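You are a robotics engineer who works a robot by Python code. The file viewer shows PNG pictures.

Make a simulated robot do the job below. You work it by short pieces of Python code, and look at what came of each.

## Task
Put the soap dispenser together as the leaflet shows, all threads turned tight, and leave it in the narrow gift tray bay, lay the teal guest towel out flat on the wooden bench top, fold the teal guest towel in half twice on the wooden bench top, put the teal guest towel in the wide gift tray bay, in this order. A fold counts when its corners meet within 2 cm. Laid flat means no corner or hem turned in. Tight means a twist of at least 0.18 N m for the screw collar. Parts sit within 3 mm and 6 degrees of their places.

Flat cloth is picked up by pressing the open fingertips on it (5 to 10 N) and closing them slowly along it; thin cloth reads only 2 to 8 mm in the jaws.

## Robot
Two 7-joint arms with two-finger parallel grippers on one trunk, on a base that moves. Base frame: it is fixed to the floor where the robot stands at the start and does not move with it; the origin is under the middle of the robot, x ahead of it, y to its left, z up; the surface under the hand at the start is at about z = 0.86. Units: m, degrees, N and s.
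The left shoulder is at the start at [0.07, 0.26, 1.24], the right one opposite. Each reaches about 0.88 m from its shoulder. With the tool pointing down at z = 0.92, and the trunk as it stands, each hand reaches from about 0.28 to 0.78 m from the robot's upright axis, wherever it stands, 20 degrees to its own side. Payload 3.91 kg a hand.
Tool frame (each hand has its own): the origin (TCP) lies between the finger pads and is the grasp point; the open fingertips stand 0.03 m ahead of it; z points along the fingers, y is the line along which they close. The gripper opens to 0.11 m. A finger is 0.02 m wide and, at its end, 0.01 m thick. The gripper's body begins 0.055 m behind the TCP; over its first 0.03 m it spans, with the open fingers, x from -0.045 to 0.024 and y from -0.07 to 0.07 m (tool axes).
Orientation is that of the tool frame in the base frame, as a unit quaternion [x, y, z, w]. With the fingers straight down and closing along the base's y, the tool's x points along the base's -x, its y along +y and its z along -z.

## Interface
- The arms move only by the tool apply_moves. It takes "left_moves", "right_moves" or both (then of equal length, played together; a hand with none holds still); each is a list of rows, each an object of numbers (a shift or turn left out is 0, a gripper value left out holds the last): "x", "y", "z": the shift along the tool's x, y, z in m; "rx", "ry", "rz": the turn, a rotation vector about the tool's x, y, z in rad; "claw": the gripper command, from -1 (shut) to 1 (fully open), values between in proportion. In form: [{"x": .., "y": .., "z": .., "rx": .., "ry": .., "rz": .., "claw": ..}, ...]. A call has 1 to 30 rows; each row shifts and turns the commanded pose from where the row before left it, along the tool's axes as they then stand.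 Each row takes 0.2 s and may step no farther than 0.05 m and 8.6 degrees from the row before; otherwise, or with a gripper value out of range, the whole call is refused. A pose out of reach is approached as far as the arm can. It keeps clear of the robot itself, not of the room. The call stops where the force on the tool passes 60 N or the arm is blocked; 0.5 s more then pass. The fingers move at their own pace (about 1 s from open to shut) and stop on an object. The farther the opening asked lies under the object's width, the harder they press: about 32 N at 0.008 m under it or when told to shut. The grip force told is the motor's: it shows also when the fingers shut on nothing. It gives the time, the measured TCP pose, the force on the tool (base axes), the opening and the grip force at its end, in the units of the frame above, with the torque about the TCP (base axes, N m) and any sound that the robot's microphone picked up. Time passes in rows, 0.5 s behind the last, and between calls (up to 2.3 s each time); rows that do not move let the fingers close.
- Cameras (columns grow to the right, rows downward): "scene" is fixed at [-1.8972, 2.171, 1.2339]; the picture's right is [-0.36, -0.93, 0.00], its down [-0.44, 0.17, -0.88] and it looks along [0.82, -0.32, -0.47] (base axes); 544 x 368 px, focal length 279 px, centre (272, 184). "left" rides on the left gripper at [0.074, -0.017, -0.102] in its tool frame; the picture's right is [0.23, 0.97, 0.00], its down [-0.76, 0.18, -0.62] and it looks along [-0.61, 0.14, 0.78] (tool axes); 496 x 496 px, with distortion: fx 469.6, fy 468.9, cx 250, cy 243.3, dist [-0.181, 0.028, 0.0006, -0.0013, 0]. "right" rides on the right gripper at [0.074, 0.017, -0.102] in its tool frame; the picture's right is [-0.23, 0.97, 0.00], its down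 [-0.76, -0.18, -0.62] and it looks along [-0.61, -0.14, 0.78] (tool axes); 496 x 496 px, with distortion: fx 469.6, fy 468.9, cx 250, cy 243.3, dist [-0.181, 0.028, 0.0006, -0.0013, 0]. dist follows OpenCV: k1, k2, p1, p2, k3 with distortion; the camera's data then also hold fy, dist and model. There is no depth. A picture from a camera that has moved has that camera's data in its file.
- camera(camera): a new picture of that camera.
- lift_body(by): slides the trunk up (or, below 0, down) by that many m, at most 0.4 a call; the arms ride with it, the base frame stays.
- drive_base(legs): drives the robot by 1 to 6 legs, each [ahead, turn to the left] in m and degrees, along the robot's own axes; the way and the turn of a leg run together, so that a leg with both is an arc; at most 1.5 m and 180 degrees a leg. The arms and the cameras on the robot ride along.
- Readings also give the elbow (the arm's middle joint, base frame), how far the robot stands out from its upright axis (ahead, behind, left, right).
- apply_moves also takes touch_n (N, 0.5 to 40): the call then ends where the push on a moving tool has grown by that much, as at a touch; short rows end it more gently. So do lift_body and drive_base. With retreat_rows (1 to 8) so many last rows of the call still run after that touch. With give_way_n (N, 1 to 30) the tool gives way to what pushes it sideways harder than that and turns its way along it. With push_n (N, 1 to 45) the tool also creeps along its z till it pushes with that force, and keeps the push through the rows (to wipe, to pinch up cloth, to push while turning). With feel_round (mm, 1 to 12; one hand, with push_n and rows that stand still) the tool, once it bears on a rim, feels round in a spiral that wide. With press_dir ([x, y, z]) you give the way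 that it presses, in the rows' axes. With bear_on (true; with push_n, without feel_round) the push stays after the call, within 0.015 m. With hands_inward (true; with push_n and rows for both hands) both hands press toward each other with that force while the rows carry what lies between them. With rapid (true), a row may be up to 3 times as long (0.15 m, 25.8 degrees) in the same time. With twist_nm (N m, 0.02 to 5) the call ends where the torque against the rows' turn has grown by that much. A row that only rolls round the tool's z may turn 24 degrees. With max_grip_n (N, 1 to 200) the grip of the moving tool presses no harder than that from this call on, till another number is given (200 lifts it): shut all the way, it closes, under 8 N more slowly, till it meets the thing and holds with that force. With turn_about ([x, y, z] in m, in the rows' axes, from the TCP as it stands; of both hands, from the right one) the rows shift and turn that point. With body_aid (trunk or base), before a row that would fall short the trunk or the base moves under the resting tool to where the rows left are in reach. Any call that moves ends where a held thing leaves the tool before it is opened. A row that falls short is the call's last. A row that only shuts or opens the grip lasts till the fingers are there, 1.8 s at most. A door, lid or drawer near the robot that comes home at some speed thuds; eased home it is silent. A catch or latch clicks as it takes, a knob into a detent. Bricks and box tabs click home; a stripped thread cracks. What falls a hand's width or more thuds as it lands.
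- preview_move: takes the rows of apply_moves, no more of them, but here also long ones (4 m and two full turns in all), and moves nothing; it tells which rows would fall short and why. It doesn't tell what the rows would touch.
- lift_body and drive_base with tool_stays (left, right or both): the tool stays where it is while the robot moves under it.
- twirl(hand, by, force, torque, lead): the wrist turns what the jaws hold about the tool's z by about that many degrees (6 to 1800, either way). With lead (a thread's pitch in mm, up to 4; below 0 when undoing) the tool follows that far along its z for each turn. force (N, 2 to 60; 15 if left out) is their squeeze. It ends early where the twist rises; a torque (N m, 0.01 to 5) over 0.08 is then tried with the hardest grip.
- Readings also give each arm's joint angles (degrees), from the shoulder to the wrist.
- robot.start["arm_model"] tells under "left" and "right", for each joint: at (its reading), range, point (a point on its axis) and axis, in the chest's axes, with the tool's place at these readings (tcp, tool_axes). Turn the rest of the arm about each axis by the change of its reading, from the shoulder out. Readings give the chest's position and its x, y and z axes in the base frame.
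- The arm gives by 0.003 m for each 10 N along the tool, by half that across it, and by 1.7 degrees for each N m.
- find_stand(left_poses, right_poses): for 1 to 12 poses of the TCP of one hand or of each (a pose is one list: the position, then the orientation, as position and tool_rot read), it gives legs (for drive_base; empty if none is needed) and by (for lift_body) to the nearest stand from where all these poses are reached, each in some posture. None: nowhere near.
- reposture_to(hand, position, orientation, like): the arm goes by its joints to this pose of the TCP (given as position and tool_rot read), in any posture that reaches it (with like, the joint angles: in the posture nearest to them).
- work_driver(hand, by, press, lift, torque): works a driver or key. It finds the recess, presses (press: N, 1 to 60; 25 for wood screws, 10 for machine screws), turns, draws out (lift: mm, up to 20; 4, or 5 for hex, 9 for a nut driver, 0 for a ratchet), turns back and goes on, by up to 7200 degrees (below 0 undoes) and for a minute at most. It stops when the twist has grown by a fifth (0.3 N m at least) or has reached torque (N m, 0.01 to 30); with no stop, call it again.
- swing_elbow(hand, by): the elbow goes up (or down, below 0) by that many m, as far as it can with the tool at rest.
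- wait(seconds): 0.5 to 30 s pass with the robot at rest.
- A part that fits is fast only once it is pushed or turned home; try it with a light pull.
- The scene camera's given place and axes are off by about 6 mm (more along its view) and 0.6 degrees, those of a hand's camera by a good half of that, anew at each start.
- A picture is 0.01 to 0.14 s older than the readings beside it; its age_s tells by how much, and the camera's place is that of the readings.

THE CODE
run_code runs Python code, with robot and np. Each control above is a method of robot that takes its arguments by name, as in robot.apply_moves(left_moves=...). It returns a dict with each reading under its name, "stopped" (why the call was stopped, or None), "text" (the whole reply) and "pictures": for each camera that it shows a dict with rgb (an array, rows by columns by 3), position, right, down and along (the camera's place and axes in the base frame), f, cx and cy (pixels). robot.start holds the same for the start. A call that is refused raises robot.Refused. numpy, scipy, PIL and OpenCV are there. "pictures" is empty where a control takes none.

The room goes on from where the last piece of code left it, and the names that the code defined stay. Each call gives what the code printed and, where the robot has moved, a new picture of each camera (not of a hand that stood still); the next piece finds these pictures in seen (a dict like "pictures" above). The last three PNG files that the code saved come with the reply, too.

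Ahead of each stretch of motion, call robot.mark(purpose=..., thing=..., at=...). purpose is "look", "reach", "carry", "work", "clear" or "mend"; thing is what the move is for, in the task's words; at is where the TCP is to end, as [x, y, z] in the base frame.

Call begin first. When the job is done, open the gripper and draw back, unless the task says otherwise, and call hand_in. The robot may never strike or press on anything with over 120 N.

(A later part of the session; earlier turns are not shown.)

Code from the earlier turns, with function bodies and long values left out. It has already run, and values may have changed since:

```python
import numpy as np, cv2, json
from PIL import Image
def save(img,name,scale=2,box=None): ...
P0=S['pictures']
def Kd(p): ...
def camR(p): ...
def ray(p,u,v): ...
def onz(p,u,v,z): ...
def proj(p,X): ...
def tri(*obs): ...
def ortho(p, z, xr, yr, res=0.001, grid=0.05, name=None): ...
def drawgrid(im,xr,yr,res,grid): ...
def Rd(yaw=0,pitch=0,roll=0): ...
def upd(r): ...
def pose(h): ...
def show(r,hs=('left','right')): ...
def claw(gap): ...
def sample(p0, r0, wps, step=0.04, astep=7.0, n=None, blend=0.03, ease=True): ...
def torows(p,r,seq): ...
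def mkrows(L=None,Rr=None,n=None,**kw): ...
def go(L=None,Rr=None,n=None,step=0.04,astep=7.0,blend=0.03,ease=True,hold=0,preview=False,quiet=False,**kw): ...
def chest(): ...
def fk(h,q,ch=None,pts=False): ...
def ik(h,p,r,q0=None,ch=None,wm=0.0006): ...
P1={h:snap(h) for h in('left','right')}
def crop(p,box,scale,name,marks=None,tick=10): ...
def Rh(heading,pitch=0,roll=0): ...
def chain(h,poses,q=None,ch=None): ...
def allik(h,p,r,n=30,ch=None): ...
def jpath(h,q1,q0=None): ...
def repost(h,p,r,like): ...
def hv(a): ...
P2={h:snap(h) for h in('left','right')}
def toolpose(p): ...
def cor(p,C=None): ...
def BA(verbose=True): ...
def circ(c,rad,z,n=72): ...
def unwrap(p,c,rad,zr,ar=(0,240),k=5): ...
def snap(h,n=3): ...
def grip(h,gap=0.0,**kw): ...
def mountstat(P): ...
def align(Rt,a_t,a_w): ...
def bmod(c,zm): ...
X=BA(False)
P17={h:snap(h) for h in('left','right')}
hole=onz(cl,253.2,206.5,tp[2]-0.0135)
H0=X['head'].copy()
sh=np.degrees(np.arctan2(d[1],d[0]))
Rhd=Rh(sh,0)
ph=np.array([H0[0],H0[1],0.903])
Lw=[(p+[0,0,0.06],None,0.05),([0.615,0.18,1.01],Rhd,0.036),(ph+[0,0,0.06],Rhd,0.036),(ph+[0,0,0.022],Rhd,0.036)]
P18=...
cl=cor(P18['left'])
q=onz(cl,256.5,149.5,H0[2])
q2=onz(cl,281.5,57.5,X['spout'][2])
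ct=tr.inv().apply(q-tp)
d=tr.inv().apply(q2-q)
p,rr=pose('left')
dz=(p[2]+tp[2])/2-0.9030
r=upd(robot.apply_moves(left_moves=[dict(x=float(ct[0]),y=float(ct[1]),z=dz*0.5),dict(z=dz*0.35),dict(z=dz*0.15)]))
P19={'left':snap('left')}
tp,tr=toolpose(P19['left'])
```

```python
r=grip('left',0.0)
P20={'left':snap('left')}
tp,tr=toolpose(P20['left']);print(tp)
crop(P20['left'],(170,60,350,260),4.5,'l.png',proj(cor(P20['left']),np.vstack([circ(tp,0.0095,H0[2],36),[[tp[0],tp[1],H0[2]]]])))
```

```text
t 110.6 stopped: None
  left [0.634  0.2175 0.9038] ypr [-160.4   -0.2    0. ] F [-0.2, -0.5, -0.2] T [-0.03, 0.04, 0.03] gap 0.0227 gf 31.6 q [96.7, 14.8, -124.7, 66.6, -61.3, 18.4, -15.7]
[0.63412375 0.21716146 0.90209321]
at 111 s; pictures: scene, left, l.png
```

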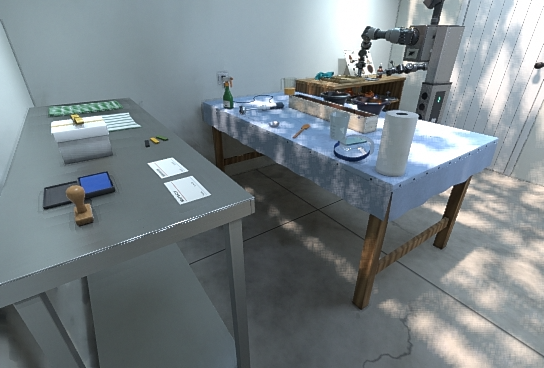

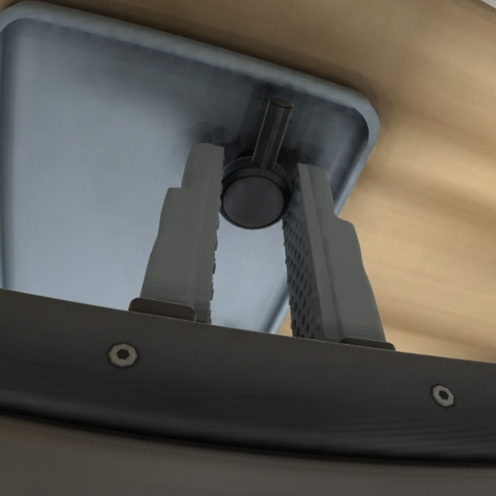

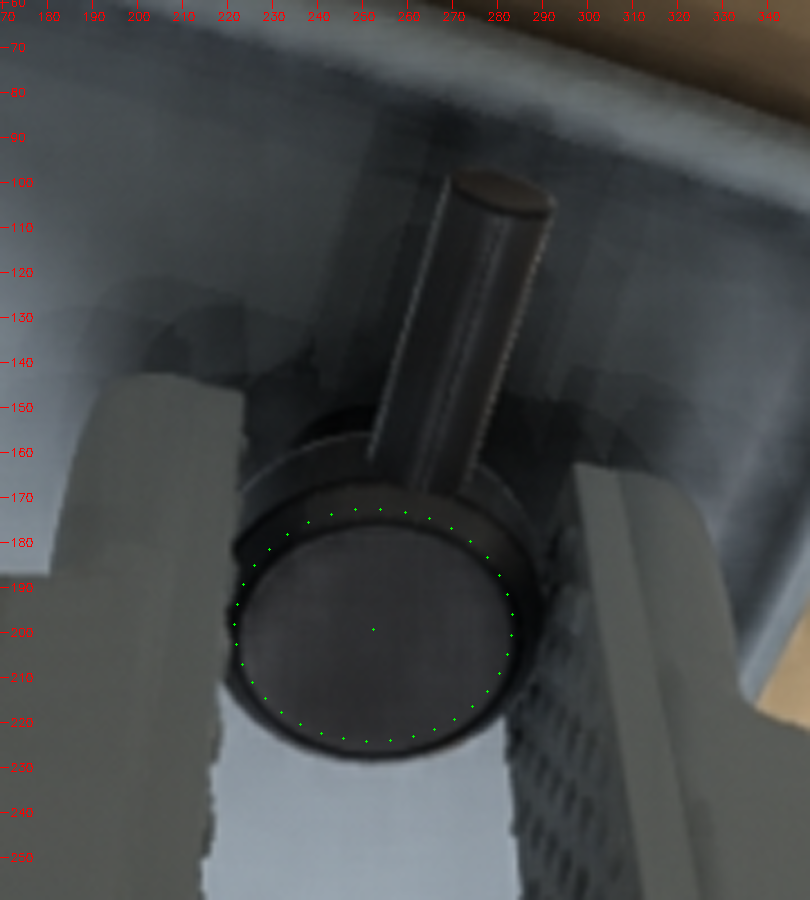

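```python
p,rr=pose('left')
Rhd2=Rh(68.6,0); ho=np.array([-0.0007,0.0002,0])
Sx=np.array([hole[0],hole[1],0.9995])
pa=Sx+[0,0,0.0365+0.028]-Rhd2.apply(ho)
robot.mark(purpose='carry',thing='soap dispenser head',at=(pa-[0,0,0.04]).tolist())
r=go([(p+[-0.005,0,0.07],None),([0.575,0.09,1.075],Rh(60,0)),(pa,Rhd2)],step=0.035)
P21={h:snap(h) for h in('left',)}
tp,tr=toolpose(P21['left']);print(tp)
hc=tp+tr.apply(ho)
crop(P21['left'],(180,20,330,240),4.5,'l.png',proj(cor(P21['left']),np.vstack([circ(hc,0.016,0.9734,48),circ(hc,0.0037,0.9995,16),circ(hc,0.0045,0.9734,16)])))
Image.fromarray(unwrap(cor(P21['left']),hole,0.0280,(0.875,0.93),(0,140),7)).save('u.png')
```

```text
t 113.3 stopped: None
  left [0.5577 0.0317 1.0643] ypr [-1.111e+02  5.000e-01  1.000e-01] F [-0.3, 0.1, 0.1] T [0.0, -0.02, 0.0] gap 0.0227 gf 31.7 q [114.2, -0.3, -115.1, 80.4, -68.6, 28.1, 59.6]
[0.55731064 0.03114488 1.06195028]
at 113 s; pictures: scene, left, l.png, u.png
```

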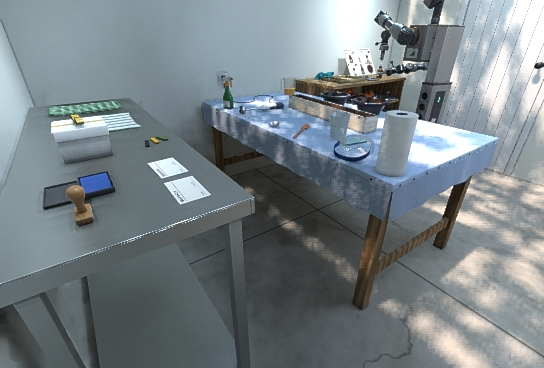

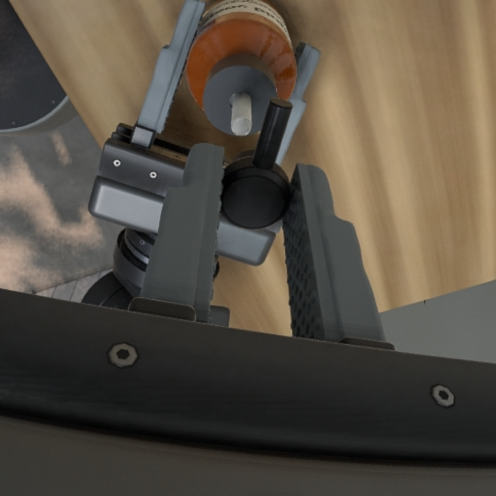

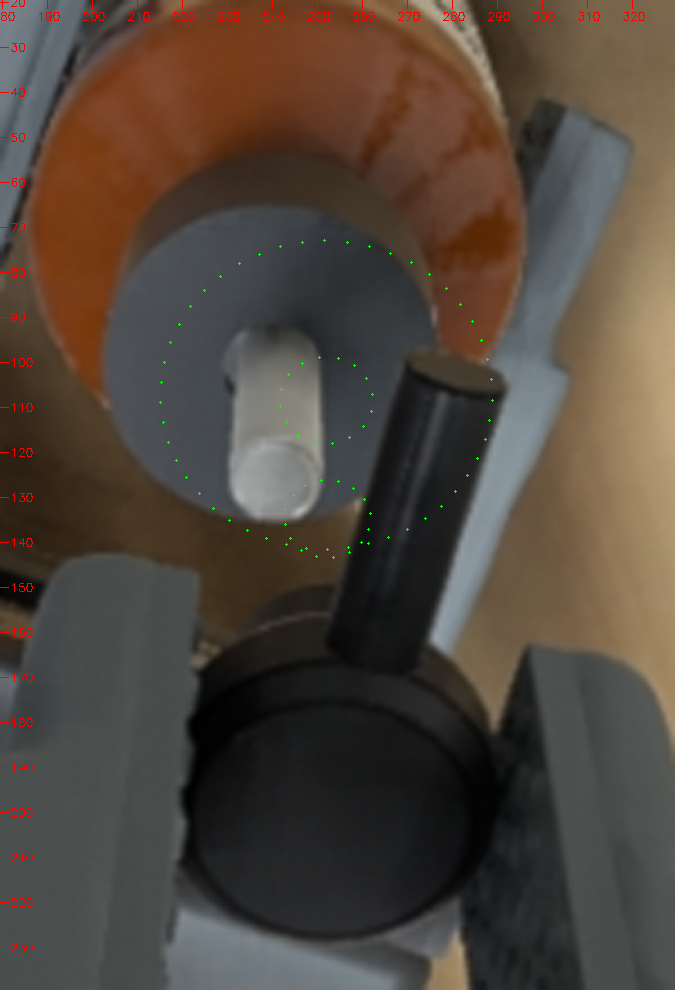

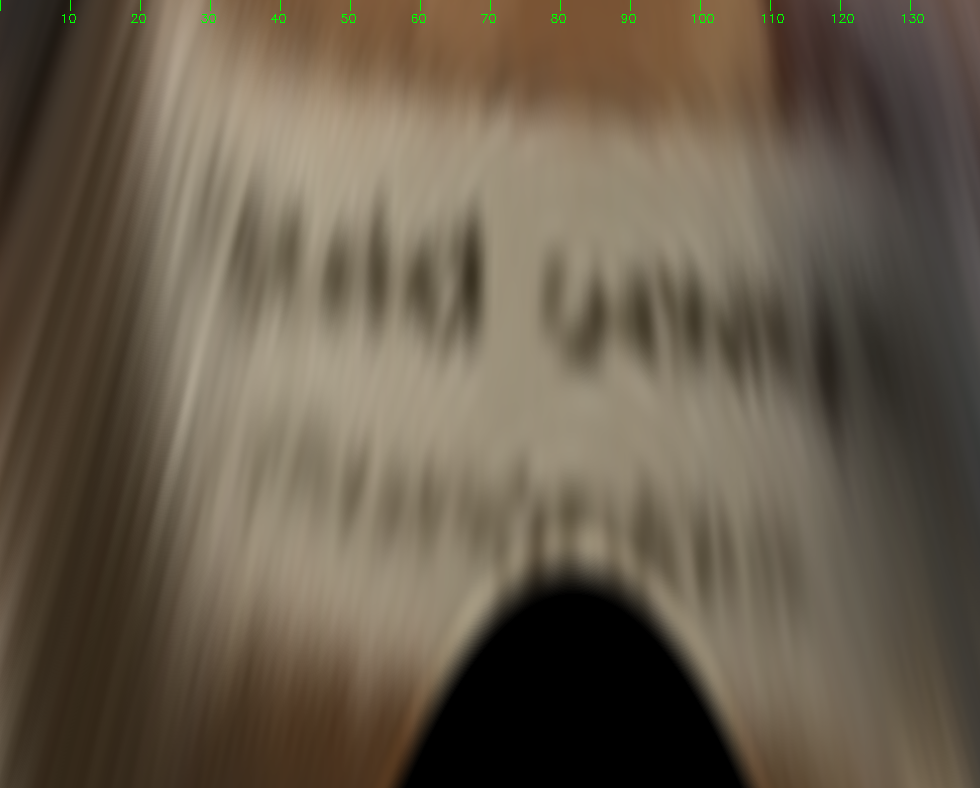

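```python
cl=cor(P21['left'])
q=onz(cl,240.7,126.3,0.9995); q2=onz(cl,239.5,101,0.9734); print(q,q2)
p,rr=pose('left')
tgt=p+(q+[0,0,0.0365+0.005]-Rhd2.apply(ho)-tp)
r=go([(tgt+[0,0,0.008],Rhd2),(tgt,Rhd2)],n=3)
P22={h:snap(h) for h in('left',)}
tp,tr=toolpose(P22['left']);print(tp)
hc=tp+tr.apply(ho)
crop(P22['left'],(180,20,330,240),4.5,'l.png',proj(cor(P22['left']),np.vstack([circ(hc,0.016,0.9734,48),circ(hc,0.016,0.957,48),circ(hc,0.0037,0.9995,16),circ(hc,0.0045,0.9734,16)])))
```

```text
[0.55335347 0.03467099 0.9995    ] [0.55239469 0.03464928 0.9734    ]
t 114.2 stopped: None
  left [0.5516 0.0382 1.042 ] ypr [-1.116e+02 -3.000e-01 -1.000e-01] F [1.0, -0.7, 0.0] T [-0.01, 0.02, 0.02] gap 0.0227 gf 32.2 q [112.3, 0.6, -115.3, 83.0, -68.0, 25.0, 60.6]
[0.55134746 0.03597904 1.04124003]
at 114 s; pictures: scene, left, l.png
```

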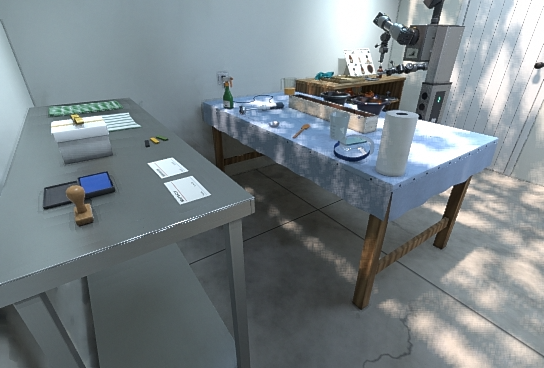

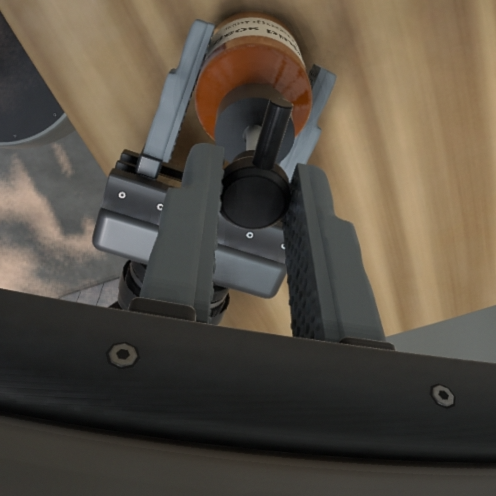

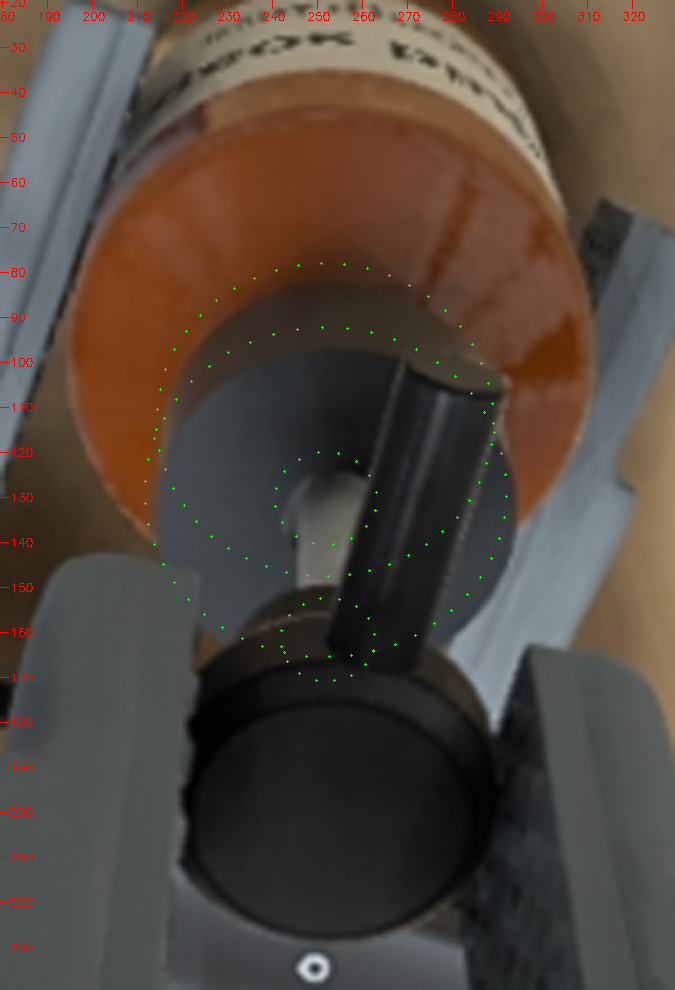

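```python
rows=[dict(x=-0.0014,y=0.0013,z=0.001),dict(z=0.002)]+[dict(z=0.003)]*5
r=upd(robot.apply_moves(left_moves=rows,touch_n=3)); show(r)
P23={h:snap(h) for h in('left',)}
tp,tr=toolpose(P23['left']);print(tp)
hc=tp+tr.apply(ho)
crop(P23['left'],(180,20,330,240),4.5,'l.png',proj(cor(P23['left']),np.vstack([circ(hc,0.016,0.9734,48),circ(hc,0.016,0.957,48),circ(hc,0.0045,0.9734,16)])))
```

```text
t 115.8 stopped: stopped in row 5 (left hand): the force on the tool changed by as much as was asked; the commanded pose now lies on the row's line, as far along as the tool got
  left [0.5542 0.0357 1.0363] ypr [-1.116e+02 -3.000e-01 -1.000e-01] F [-0.5, 0.0, -0.5] T [0.0, -0.01, 0.0] gap 0.0227 gf 32.0 q [111.5, 0.3, -115.5, 82.5, -67.8, 24.4, 60.6]
  right [0.5469 0.0274 0.9102] ypr [-118.8  -78.1    1.4] F [-1.0, 0.5, 0.4] T [0.01, 0.0, 0.0] gap 0.055 gf 31.3 q [43.0, 27.7, -75.5, 99.1, -1.8, -11.2, -131.0]
[0.55182158 0.03345086 1.03450193]
at 116 s; pictures: scene, left, l.png
```

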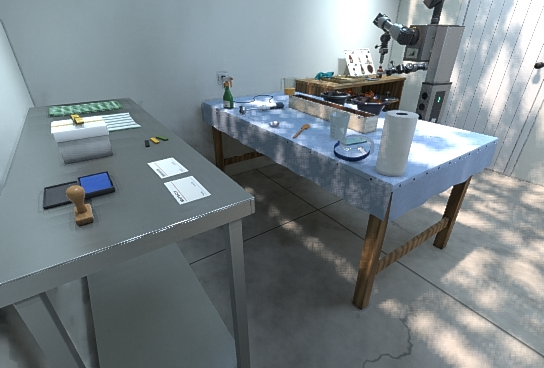

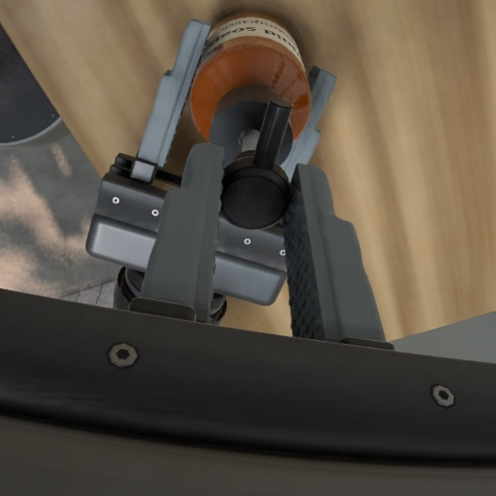

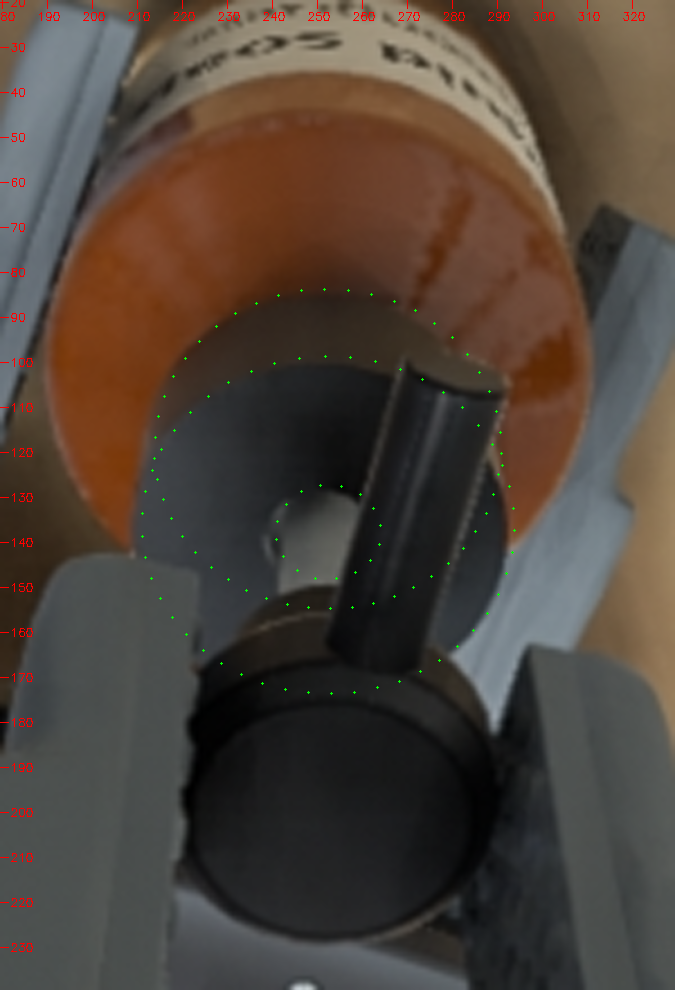

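```python
robot.mark(purpose='work',thing='soap dispenser head',at=[0.553,0.035,1.026])
r=upd(robot.apply_moves(left_moves=[dict(x=0.0)]*5,push_n=20,feel_round=2.5)); show(r); print(r['text'][-500:])
P24={h:snap(h) for h in('left',)}
tp,tr=toolpose(P24['left']);print(tp)
hc=tp+tr.apply(ho)
crop(P24['left'],(180,20,330,240),4.5,'l.png',proj(cor(P24['left']),np.vstack([circ(hc,0.016,0.9734,48),circ(hc,0.016,0.957,48),circ(hc,0.0045,0.9734,16)])))
```

```text
t 119.5 stopped: stopped in row 5 (left hand): it sank and bears again, or is held from two sides; the commanded pose is now the measured one
  left [0.5525 0.0351 1.0269] ypr [-1.115e+02 -3.000e-01  1.000e-01] F [-0.3, 0.7, 2.2] T [-0.01, -0.01, -0.01] gap 0.0227 gf 32.2 q [110.5, 0.2, -115.5, 82.3, -67.7, 23.4, 60.5]
  right [0.5472 0.0272 0.9102] ypr [-118.5  -78.2    1.5] F [-0.6, 0.4, 2.8] T [0.01, 0.06, -0.03] gap 0.055 gf 31.5 q [43.0, 27.6, -75.4, 98.9, -1.9, -11.0, -130.9]
heard snap
 turn about the tool's z of: [250.0, -110.0]
the left tool went since the first touch: [0.0004, -0.0002, -0.0063]
trunk travel left (down, up): [-0.748, 0.192]
robot x, y, heading: [0.0001, 0.0027, 0.1]
stands out: [0.614, 0.284, 0.327, 0.481]
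chest position: [-0.001, -0.0004, 1.2385]
chest axes: [[1.0, 0.0, 0.0004], [0.0, 1.0, -0.0001], [-0.0004, 0.0001, 1.0]]
heard: snap
stopped in row 5 (left hand): it sank and bears again, or is held from two sides; the commanded pose is now the measured one
[0.55042999 0.03426155 1.0267835 ]
at 119 s; pictures: scene, left, l.png
```

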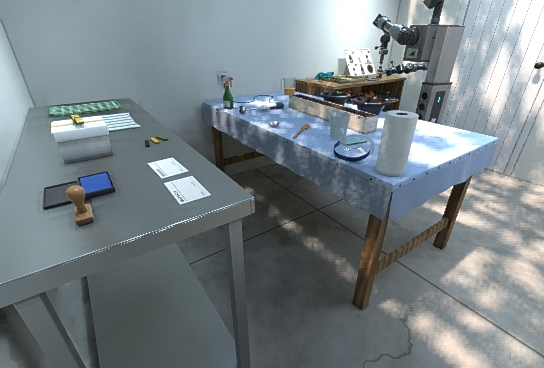

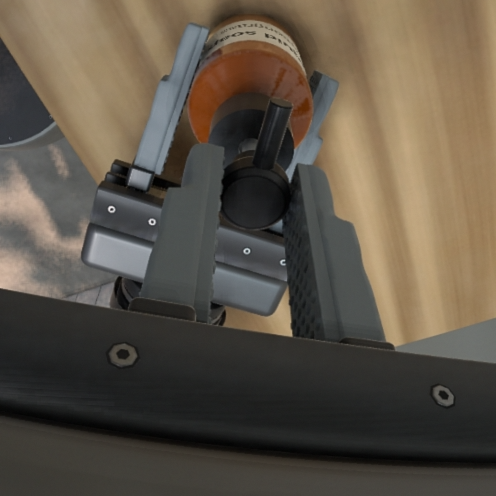

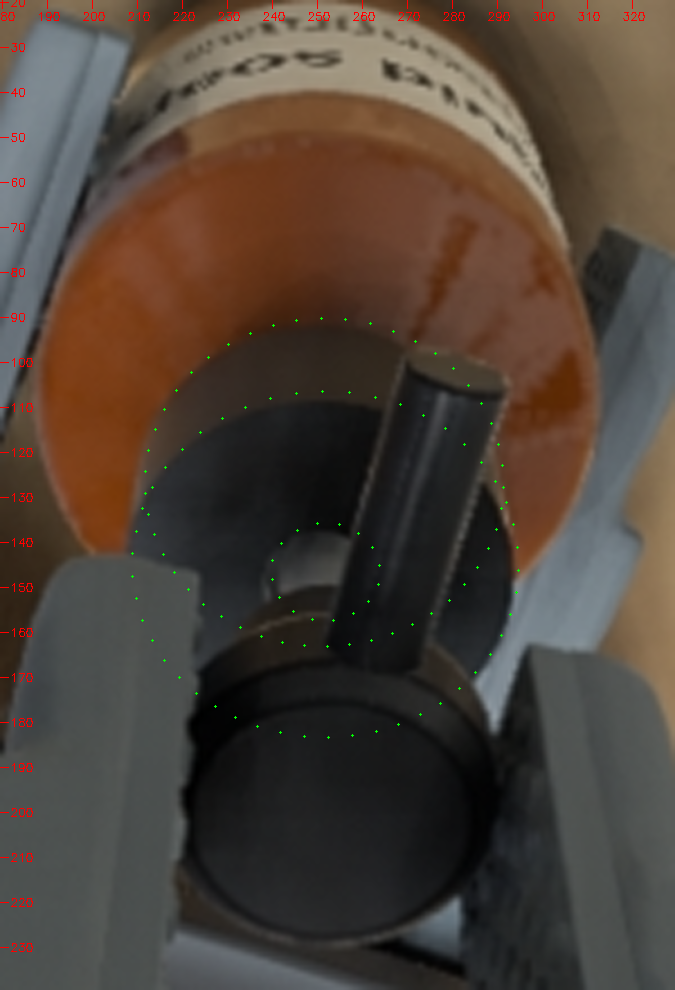

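```python
r=upd(robot.apply_moves(left_moves=[dict(z=-0.0012)]*3+[dict(z=0.0)]*2)); show(r); print(r.get('left_mean force'),r.get('right_mean force'))
P25={h:snap(h) for h in('left','right')}
tp,tr=toolpose(P25['left']);print(tp)
hc=tp+tr.apply(ho)
crop(P25['left'],(180,20,330,240),4.5,'l.png',proj(cor(P25['left']),np.vstack([circ(hc,0.016,0.9734,48),circ(hc,0.016,0.957,48),circ(hc,0.0045,0.9734,16)])))
```

```text
t 120.7 stopped: None
  left [0.5538 0.035  1.0287] ypr [-1.115e+02 -3.000e-01 -1.000e-01] F [0.5, -0.7, -7.2] T [0.0, 0.0, -0.04] gap 0.0227 gf 32.1 q [110.6, 0.2, -115.4, 82.3, -67.8, 23.6, 60.4]
  right [0.5479 0.0268 0.911 ] ypr [-118.5  -78.4    1.7] F [0.3, 0.0, 5.1] T [0.03, 0.0, 0.0] gap 0.055 gf 32.1 q [43.0, 27.6, -75.4, 99.0, -1.7, -11.0, -131.0]
[0.31, 0.15, -6.74] [0.29, 0.11, 4.82]
[0.55424639 0.03514975 1.02829376]
at 121 s; pictures: scene, l.png
```

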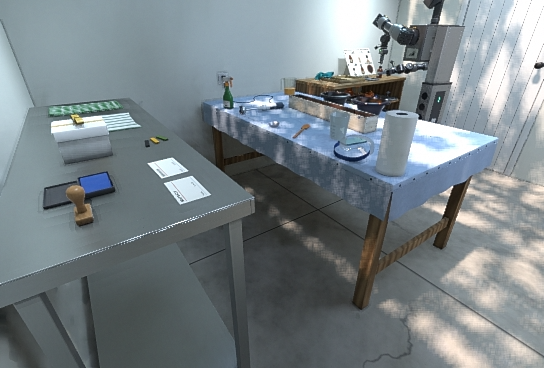

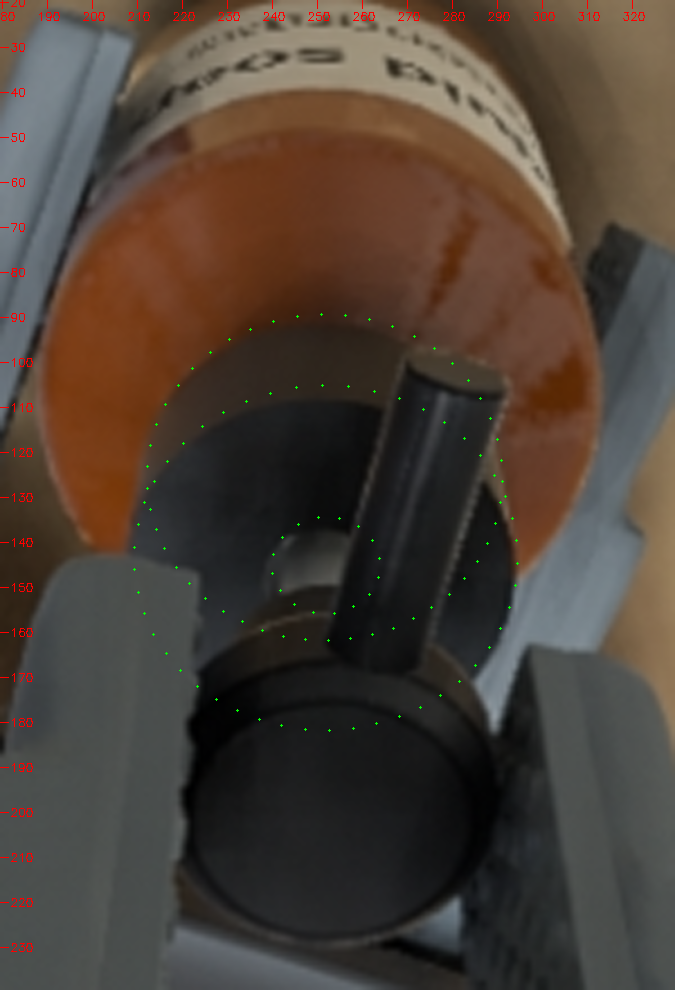

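```python
a=crop(P0['left'],(0,0,250,310),2.6,None,tick=20);b=crop(P0['left'],(250,0,496,310),2.6,None,tick=20)
Image.fromarray(np.hstack([a,b])).save('l.png')
g1=tri((cor(P1['left']),278,27),(cor(P2['right']),20,128),(cor(P0['left']),0,23));print('near right',g1)
g2=tri((cor(P1['left']),363,284),(cor(P0['left']),56,279),(cor(P2['left']),428,118),(cor(P2['right']),211,7));print('far right',g2)
ortho(cor(P0['left']),g2[0][2],(0.32,0.78),(0.28,0.78),0.0005,0.02,'o.png');
```

```text
near right (array([0.413896  , 0.31679371, 0.88665808]), [0.0032, 0.0031, 0.0007])
far right (array([0.67134367, 0.35890941, 0.88860636]), [0.0015, 0.0017, 0.0009, 0.0011])
at 121 s; pictures: l.png, o.png
```

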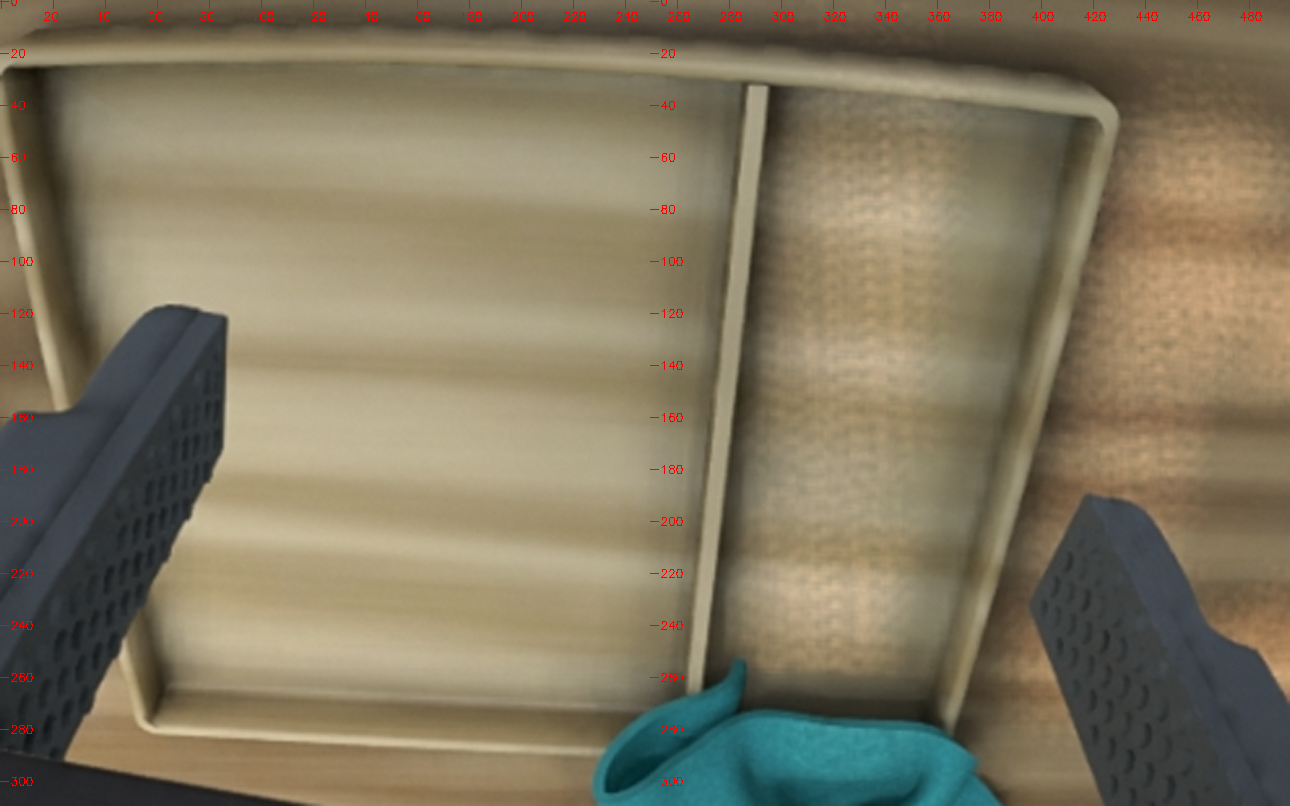

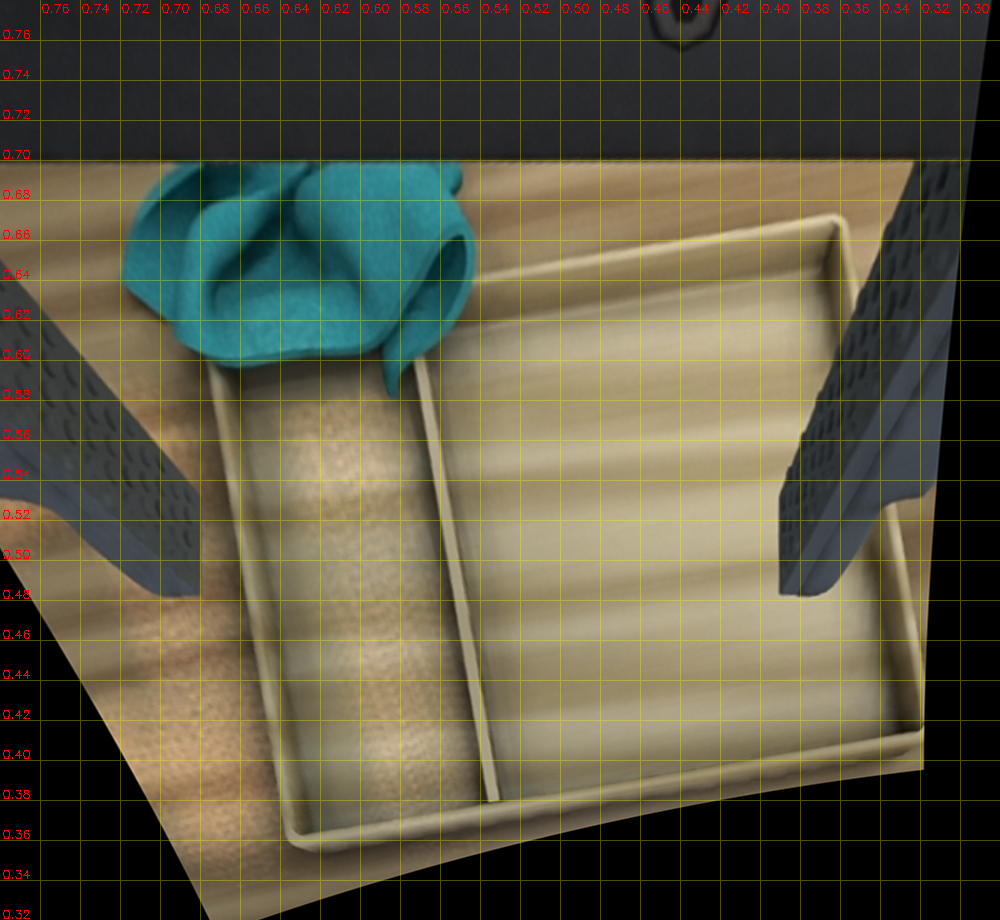

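```python
robot.mark(purpose='reach',thing='soap dispenser',at=[0.553,0.034,0.988])
r=upd(robot.apply_moves(left_moves=[dict(z=0.003),dict(claw=claw(0.046))]))
p,rr=pose('left')
r=go([([p[0]-0.0005,p[1]-0.0005,0.9885],None)],n=3)
r=grip('left',0.0); show(r)
if 0.03<r['left_finger_gap']<0.034:
    p,rr=pose('right')
    robot.mark(purpose='clear',thing='soap dispenser bottle',at=[0.47,-0.10,1.0])
    grip('right',0.085)
    r=go(None,[(p-0.07*hv(60)+[0,0,0.018],None,0.085),([0.47,-0.10,1.0],None,0.085)])
    P26={h:snap(h) for h in('left','right')}
    crop(P26['right'],(130,0,400,280),3.5,'r.png',tick=20)
```

```text
t 122.5 stopped: None
  left [0.5532 0.0329 0.9858] ypr [-1.115e+02 -3.000e-01 -1.000e-01] F [0.6, 0.6, -0.8] T [0.01, -0.03, 0.0] gap 0.0454 gf 0.0 q [105.9, -0.3, -116.7, 81.5, -65.9, 19.5, 60.6]
t 123.5 stopped: None
  left [0.5533 0.0335 0.9874] ypr [-1.115e+02 -3.000e-01 -1.000e-01] F [-1.1, 0.9, 0.8] T [0.0, 0.01, 0.0] gap 0.0313 gf 31.7 q [106.0, -0.3, -116.7, 81.5, -66.1, 19.6, 60.7]
t 123.5 stopped: None
  left [0.5533 0.0335 0.9874] ypr [-1.115e+02 -3.000e-01 -1.000e-01] F [-1.1, 0.9, 0.8] T [0.0, 0.01, 0.0] gap 0.0313 gf 31.7 q [106.0, -0.3, -116.7, 81.5, -66.1, 19.6, 60.7]
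  right [0.5487 0.0275 0.9114] ypr [-118.4  -78.3    1.8] F [2.5, -0.6, 2.3] T [-0.01, -0.01, -0.08] gap 0.055 gf 31.5 q [43.0, 27.6, -75.4, 98.9, -1.8, -11.1, -130.9]
t 124.3 stopped: None
  right [0.5477 0.0273 0.9083] ypr [-119.   -78.2    1.3] F [0.7, 0.0, 0.0] T [-0.03, 0.02, -0.02] gap 0.0852 gf 0.1 q [42.9, 27.6, -75.4, 98.8, -1.8, -11.1, -130.9]
t 125.9 stopped: None
  right [ 0.4667 -0.0998  1.002 ] ypr [-119.1  -78.2    1.1] F [0.3, 0.4, 1.1] T [-0.02, 0.0, -0.02] gap 0.0852 gf 0.0 q [42.5, 53.0, -70.9, 128.2, -4.8, -15.6, -122.4]
at 126 s; pictures: scene, right, left, r.png
```

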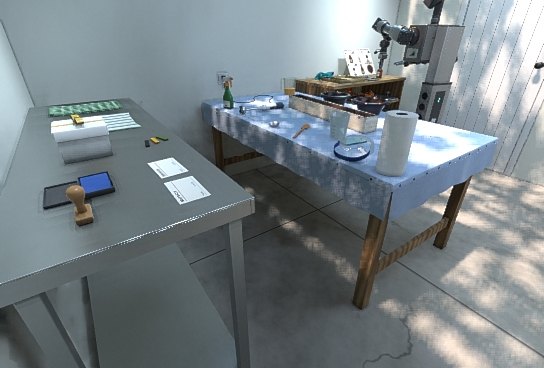

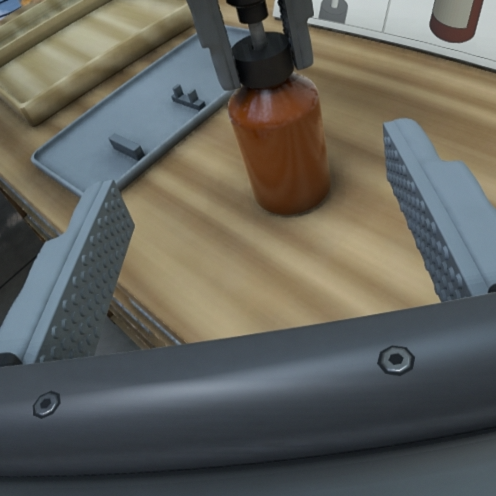

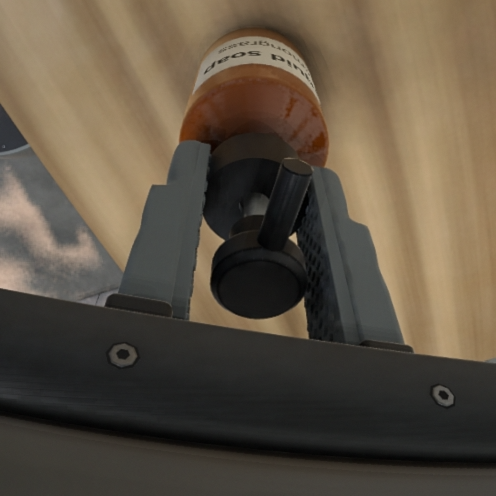

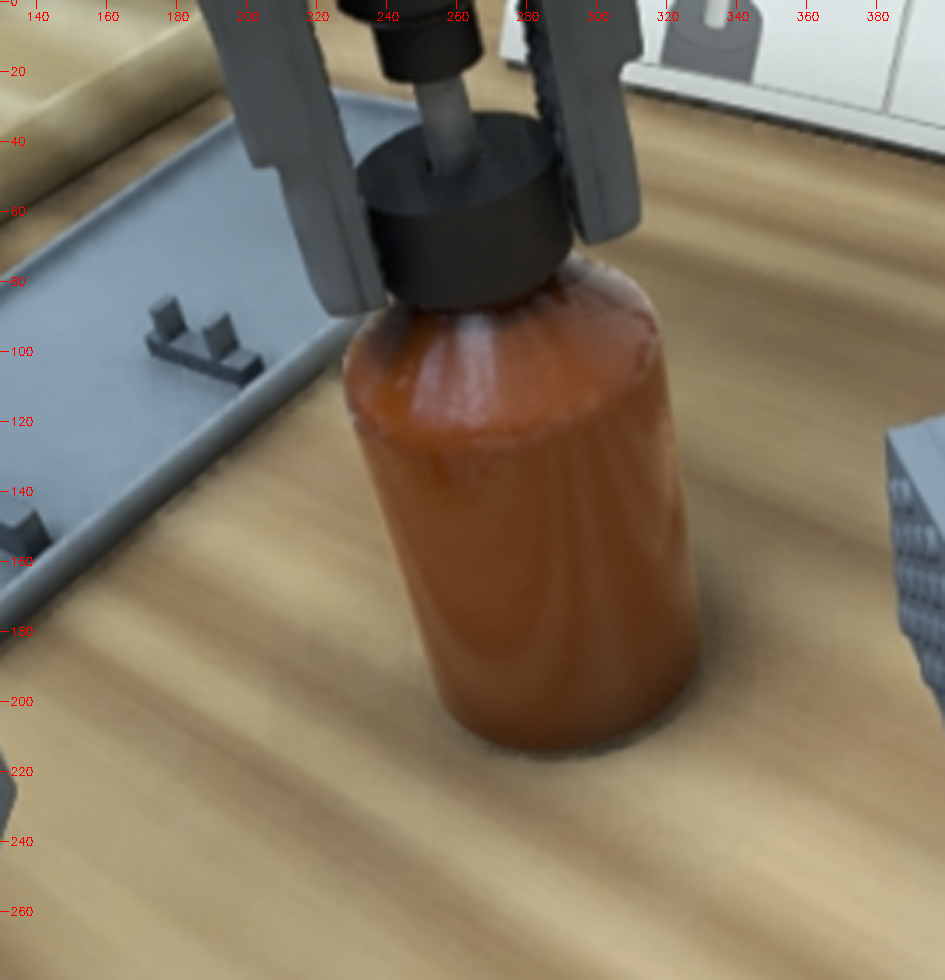

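```python
robot.mark(purpose='carry',thing='soap dispenser',at=[0.46,0.597,0.993])
p,rr=pose('left'); z0=p[2]
r=go([(p+[0,0,0.02],None)],n=2,hold=2); print(r.get('left_mean force'))
P27={h:snap(h) for h in('left',)}
a=crop(P26['left'],(170,10,340,330),3,None);b=crop(P27['left'],(170,10,340,330),3,None)
Image.fromarray(np.hstack([a,b])).save('l.png')
tp,tr=toolpose(P26['left']); cl=cor(P26['left'])
q=onz(cl,257,284.5,1.0108);q2=onz(cl,295.5,165.5,1.0057);d=q2-q;print(q,'spout heading',np.degrees(np.arctan2(d[1],d[0])))
Image.fromarray(unwrap(cl,tp,0.0280,(0.875,0.93),(0,140),7)).save('u.png')
```

```text
t 126.9 stopped: None
  left [0.5514 0.0353 1.0057] ypr [-1.115e+02 -3.000e-01 -1.000e-01] F [0.1, -0.7, -1.0] T [0.0, 0.0, -0.01] gap 0.0313 gf 31.8 q [107.9, 0.3, -115.6, 82.2, -67.3, 21.0, 60.5]
[-0.08, 0.28, -2.08]
[0.55380543 0.03681442 1.0108    ] spout heading 66.42097539073634
at 127 s; pictures: scene, left, l.png, u.png
```

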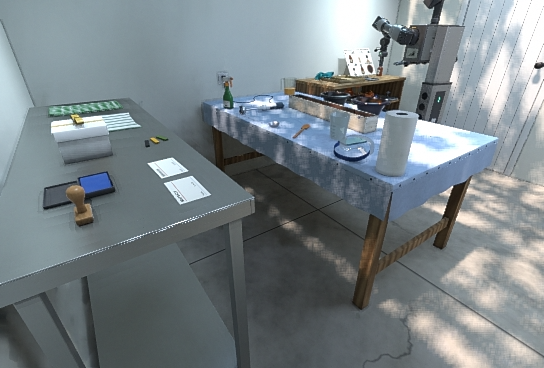

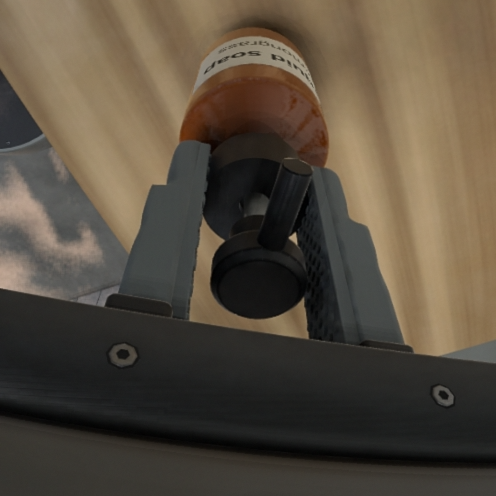

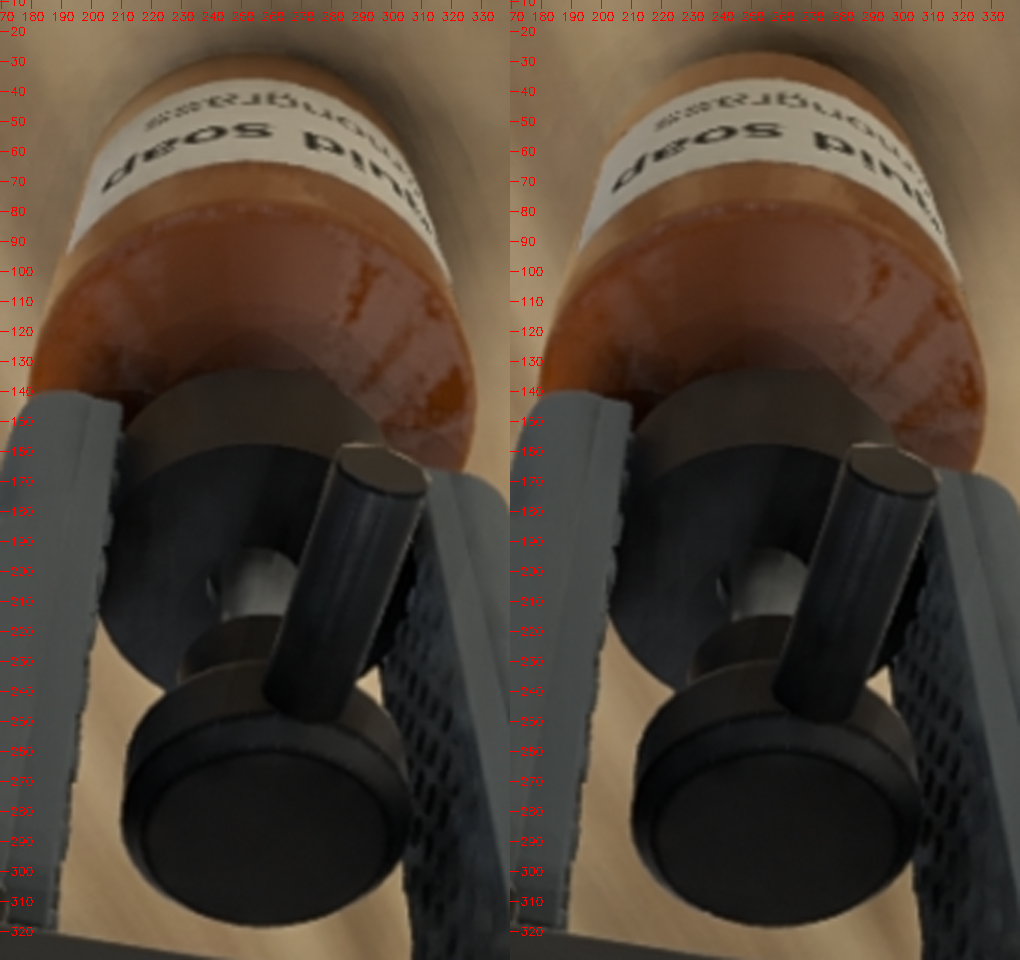

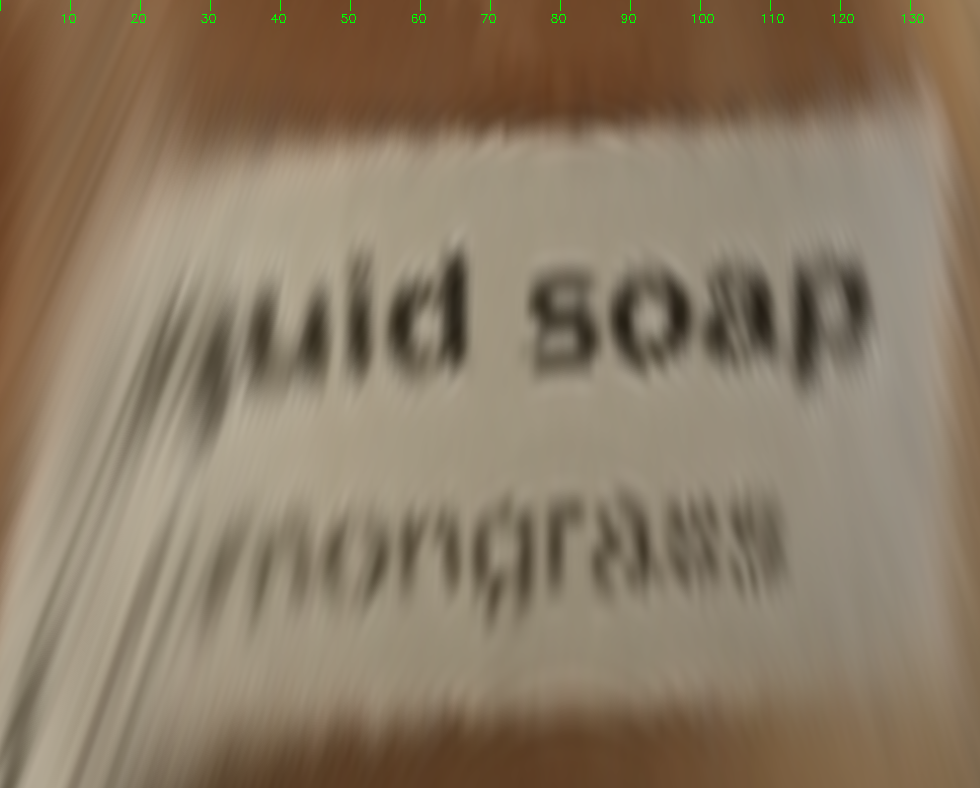

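```python
p,rr=pose('left')
bay=np.array([0.46,0.597,0.0])
Lw=[(p+[0,0.005,0.042],None),([0.50,0.33,1.05],Rh(125,0)),(bay+[0,0,1.047],Rh(180,0)),(bay+[0,0,1.012],Rh(180,0))]
r=go(Lw,step=0.032,preview=True)
if 'every row' in r['text']:
    r=go(Lw,step=0.032); print(r['left_elbow'])
    P28={h:snap(h) for h in('left',)}
    crop(P28['left'],(0,0,496,350),2.2,'l.png',tick=20)
```

```text
22 rows: every row is in reach
t 131.8 stopped: None
  left [0.4606 0.5965 1.0135] ypr [ 0.  -0.  -0.1] F [-0.2, 0.2, -2.7] T [-0.01, 0.02, -0.04] gap 0.0313 gf 32.2 q [122.1, 66.8, -131.2, 84.6, -79.9, 13.2, 104.4]
[0.2246, 0.5985, 1.3126]
at 132 s; pictures: scene, left, l.png
```

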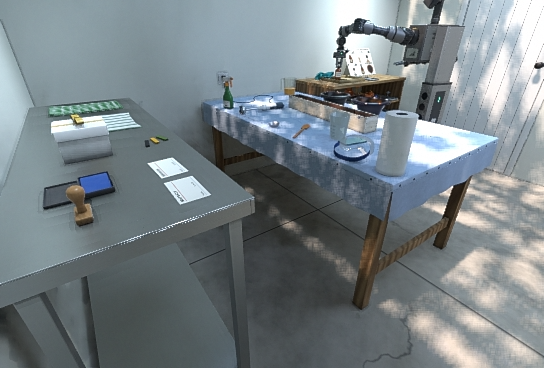

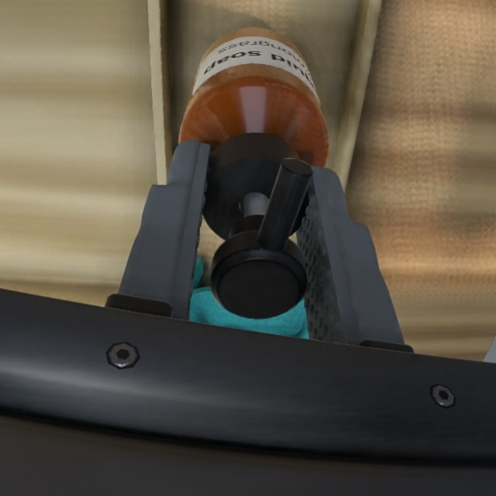

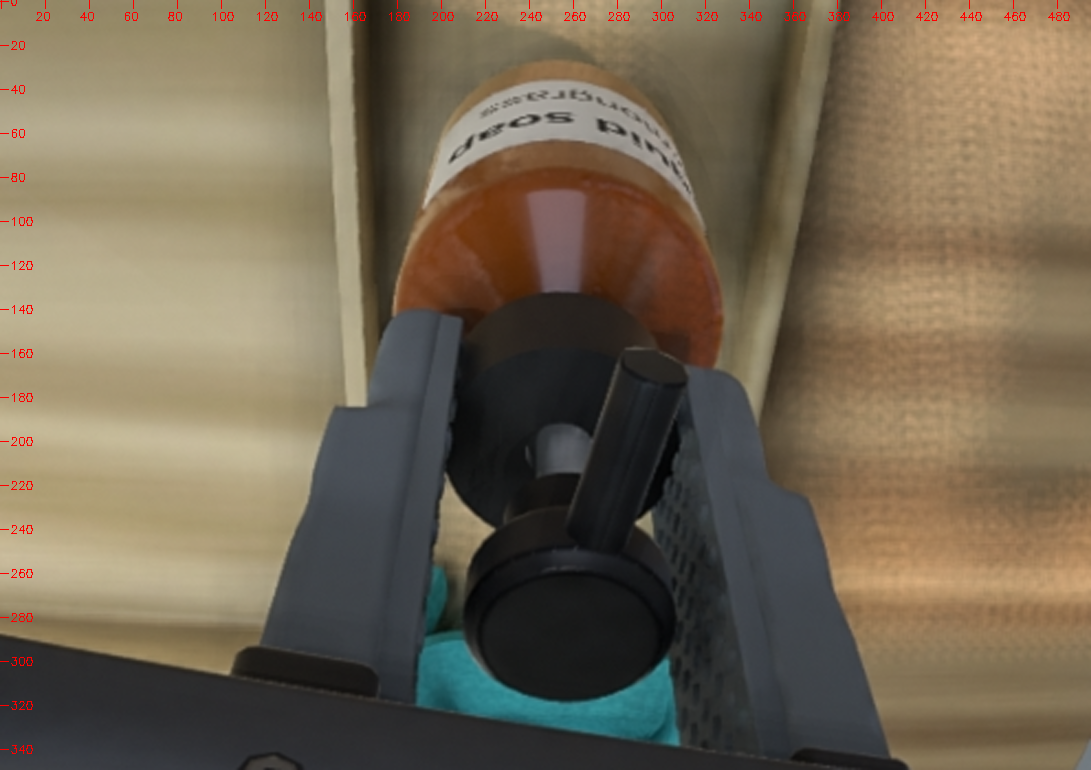

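```python
r=upd(robot.apply_moves(left_moves=[dict(z=0.005)]*6,touch_n=3)); show(r,['left'])
P29={h:snap(h) for h in('left',)}
```

```text
t 133.6 stopped: stopped in row 6 (left hand): the force on the tool changed by as much as was asked; the commanded pose now lies on the row's line, as far along as the tool got
  left [0.462  0.5976 0.9925] ypr [-0.1  0.  -0.1] F [0.0, 0.1, -2.0] T [0.02, 0.01, 0.02] gap 0.0313 gf 31.9 q [118.8, 67.0, -130.7, 84.3, -77.2, 12.2, 104.6]
at 134 s; pictures: scene, left
```

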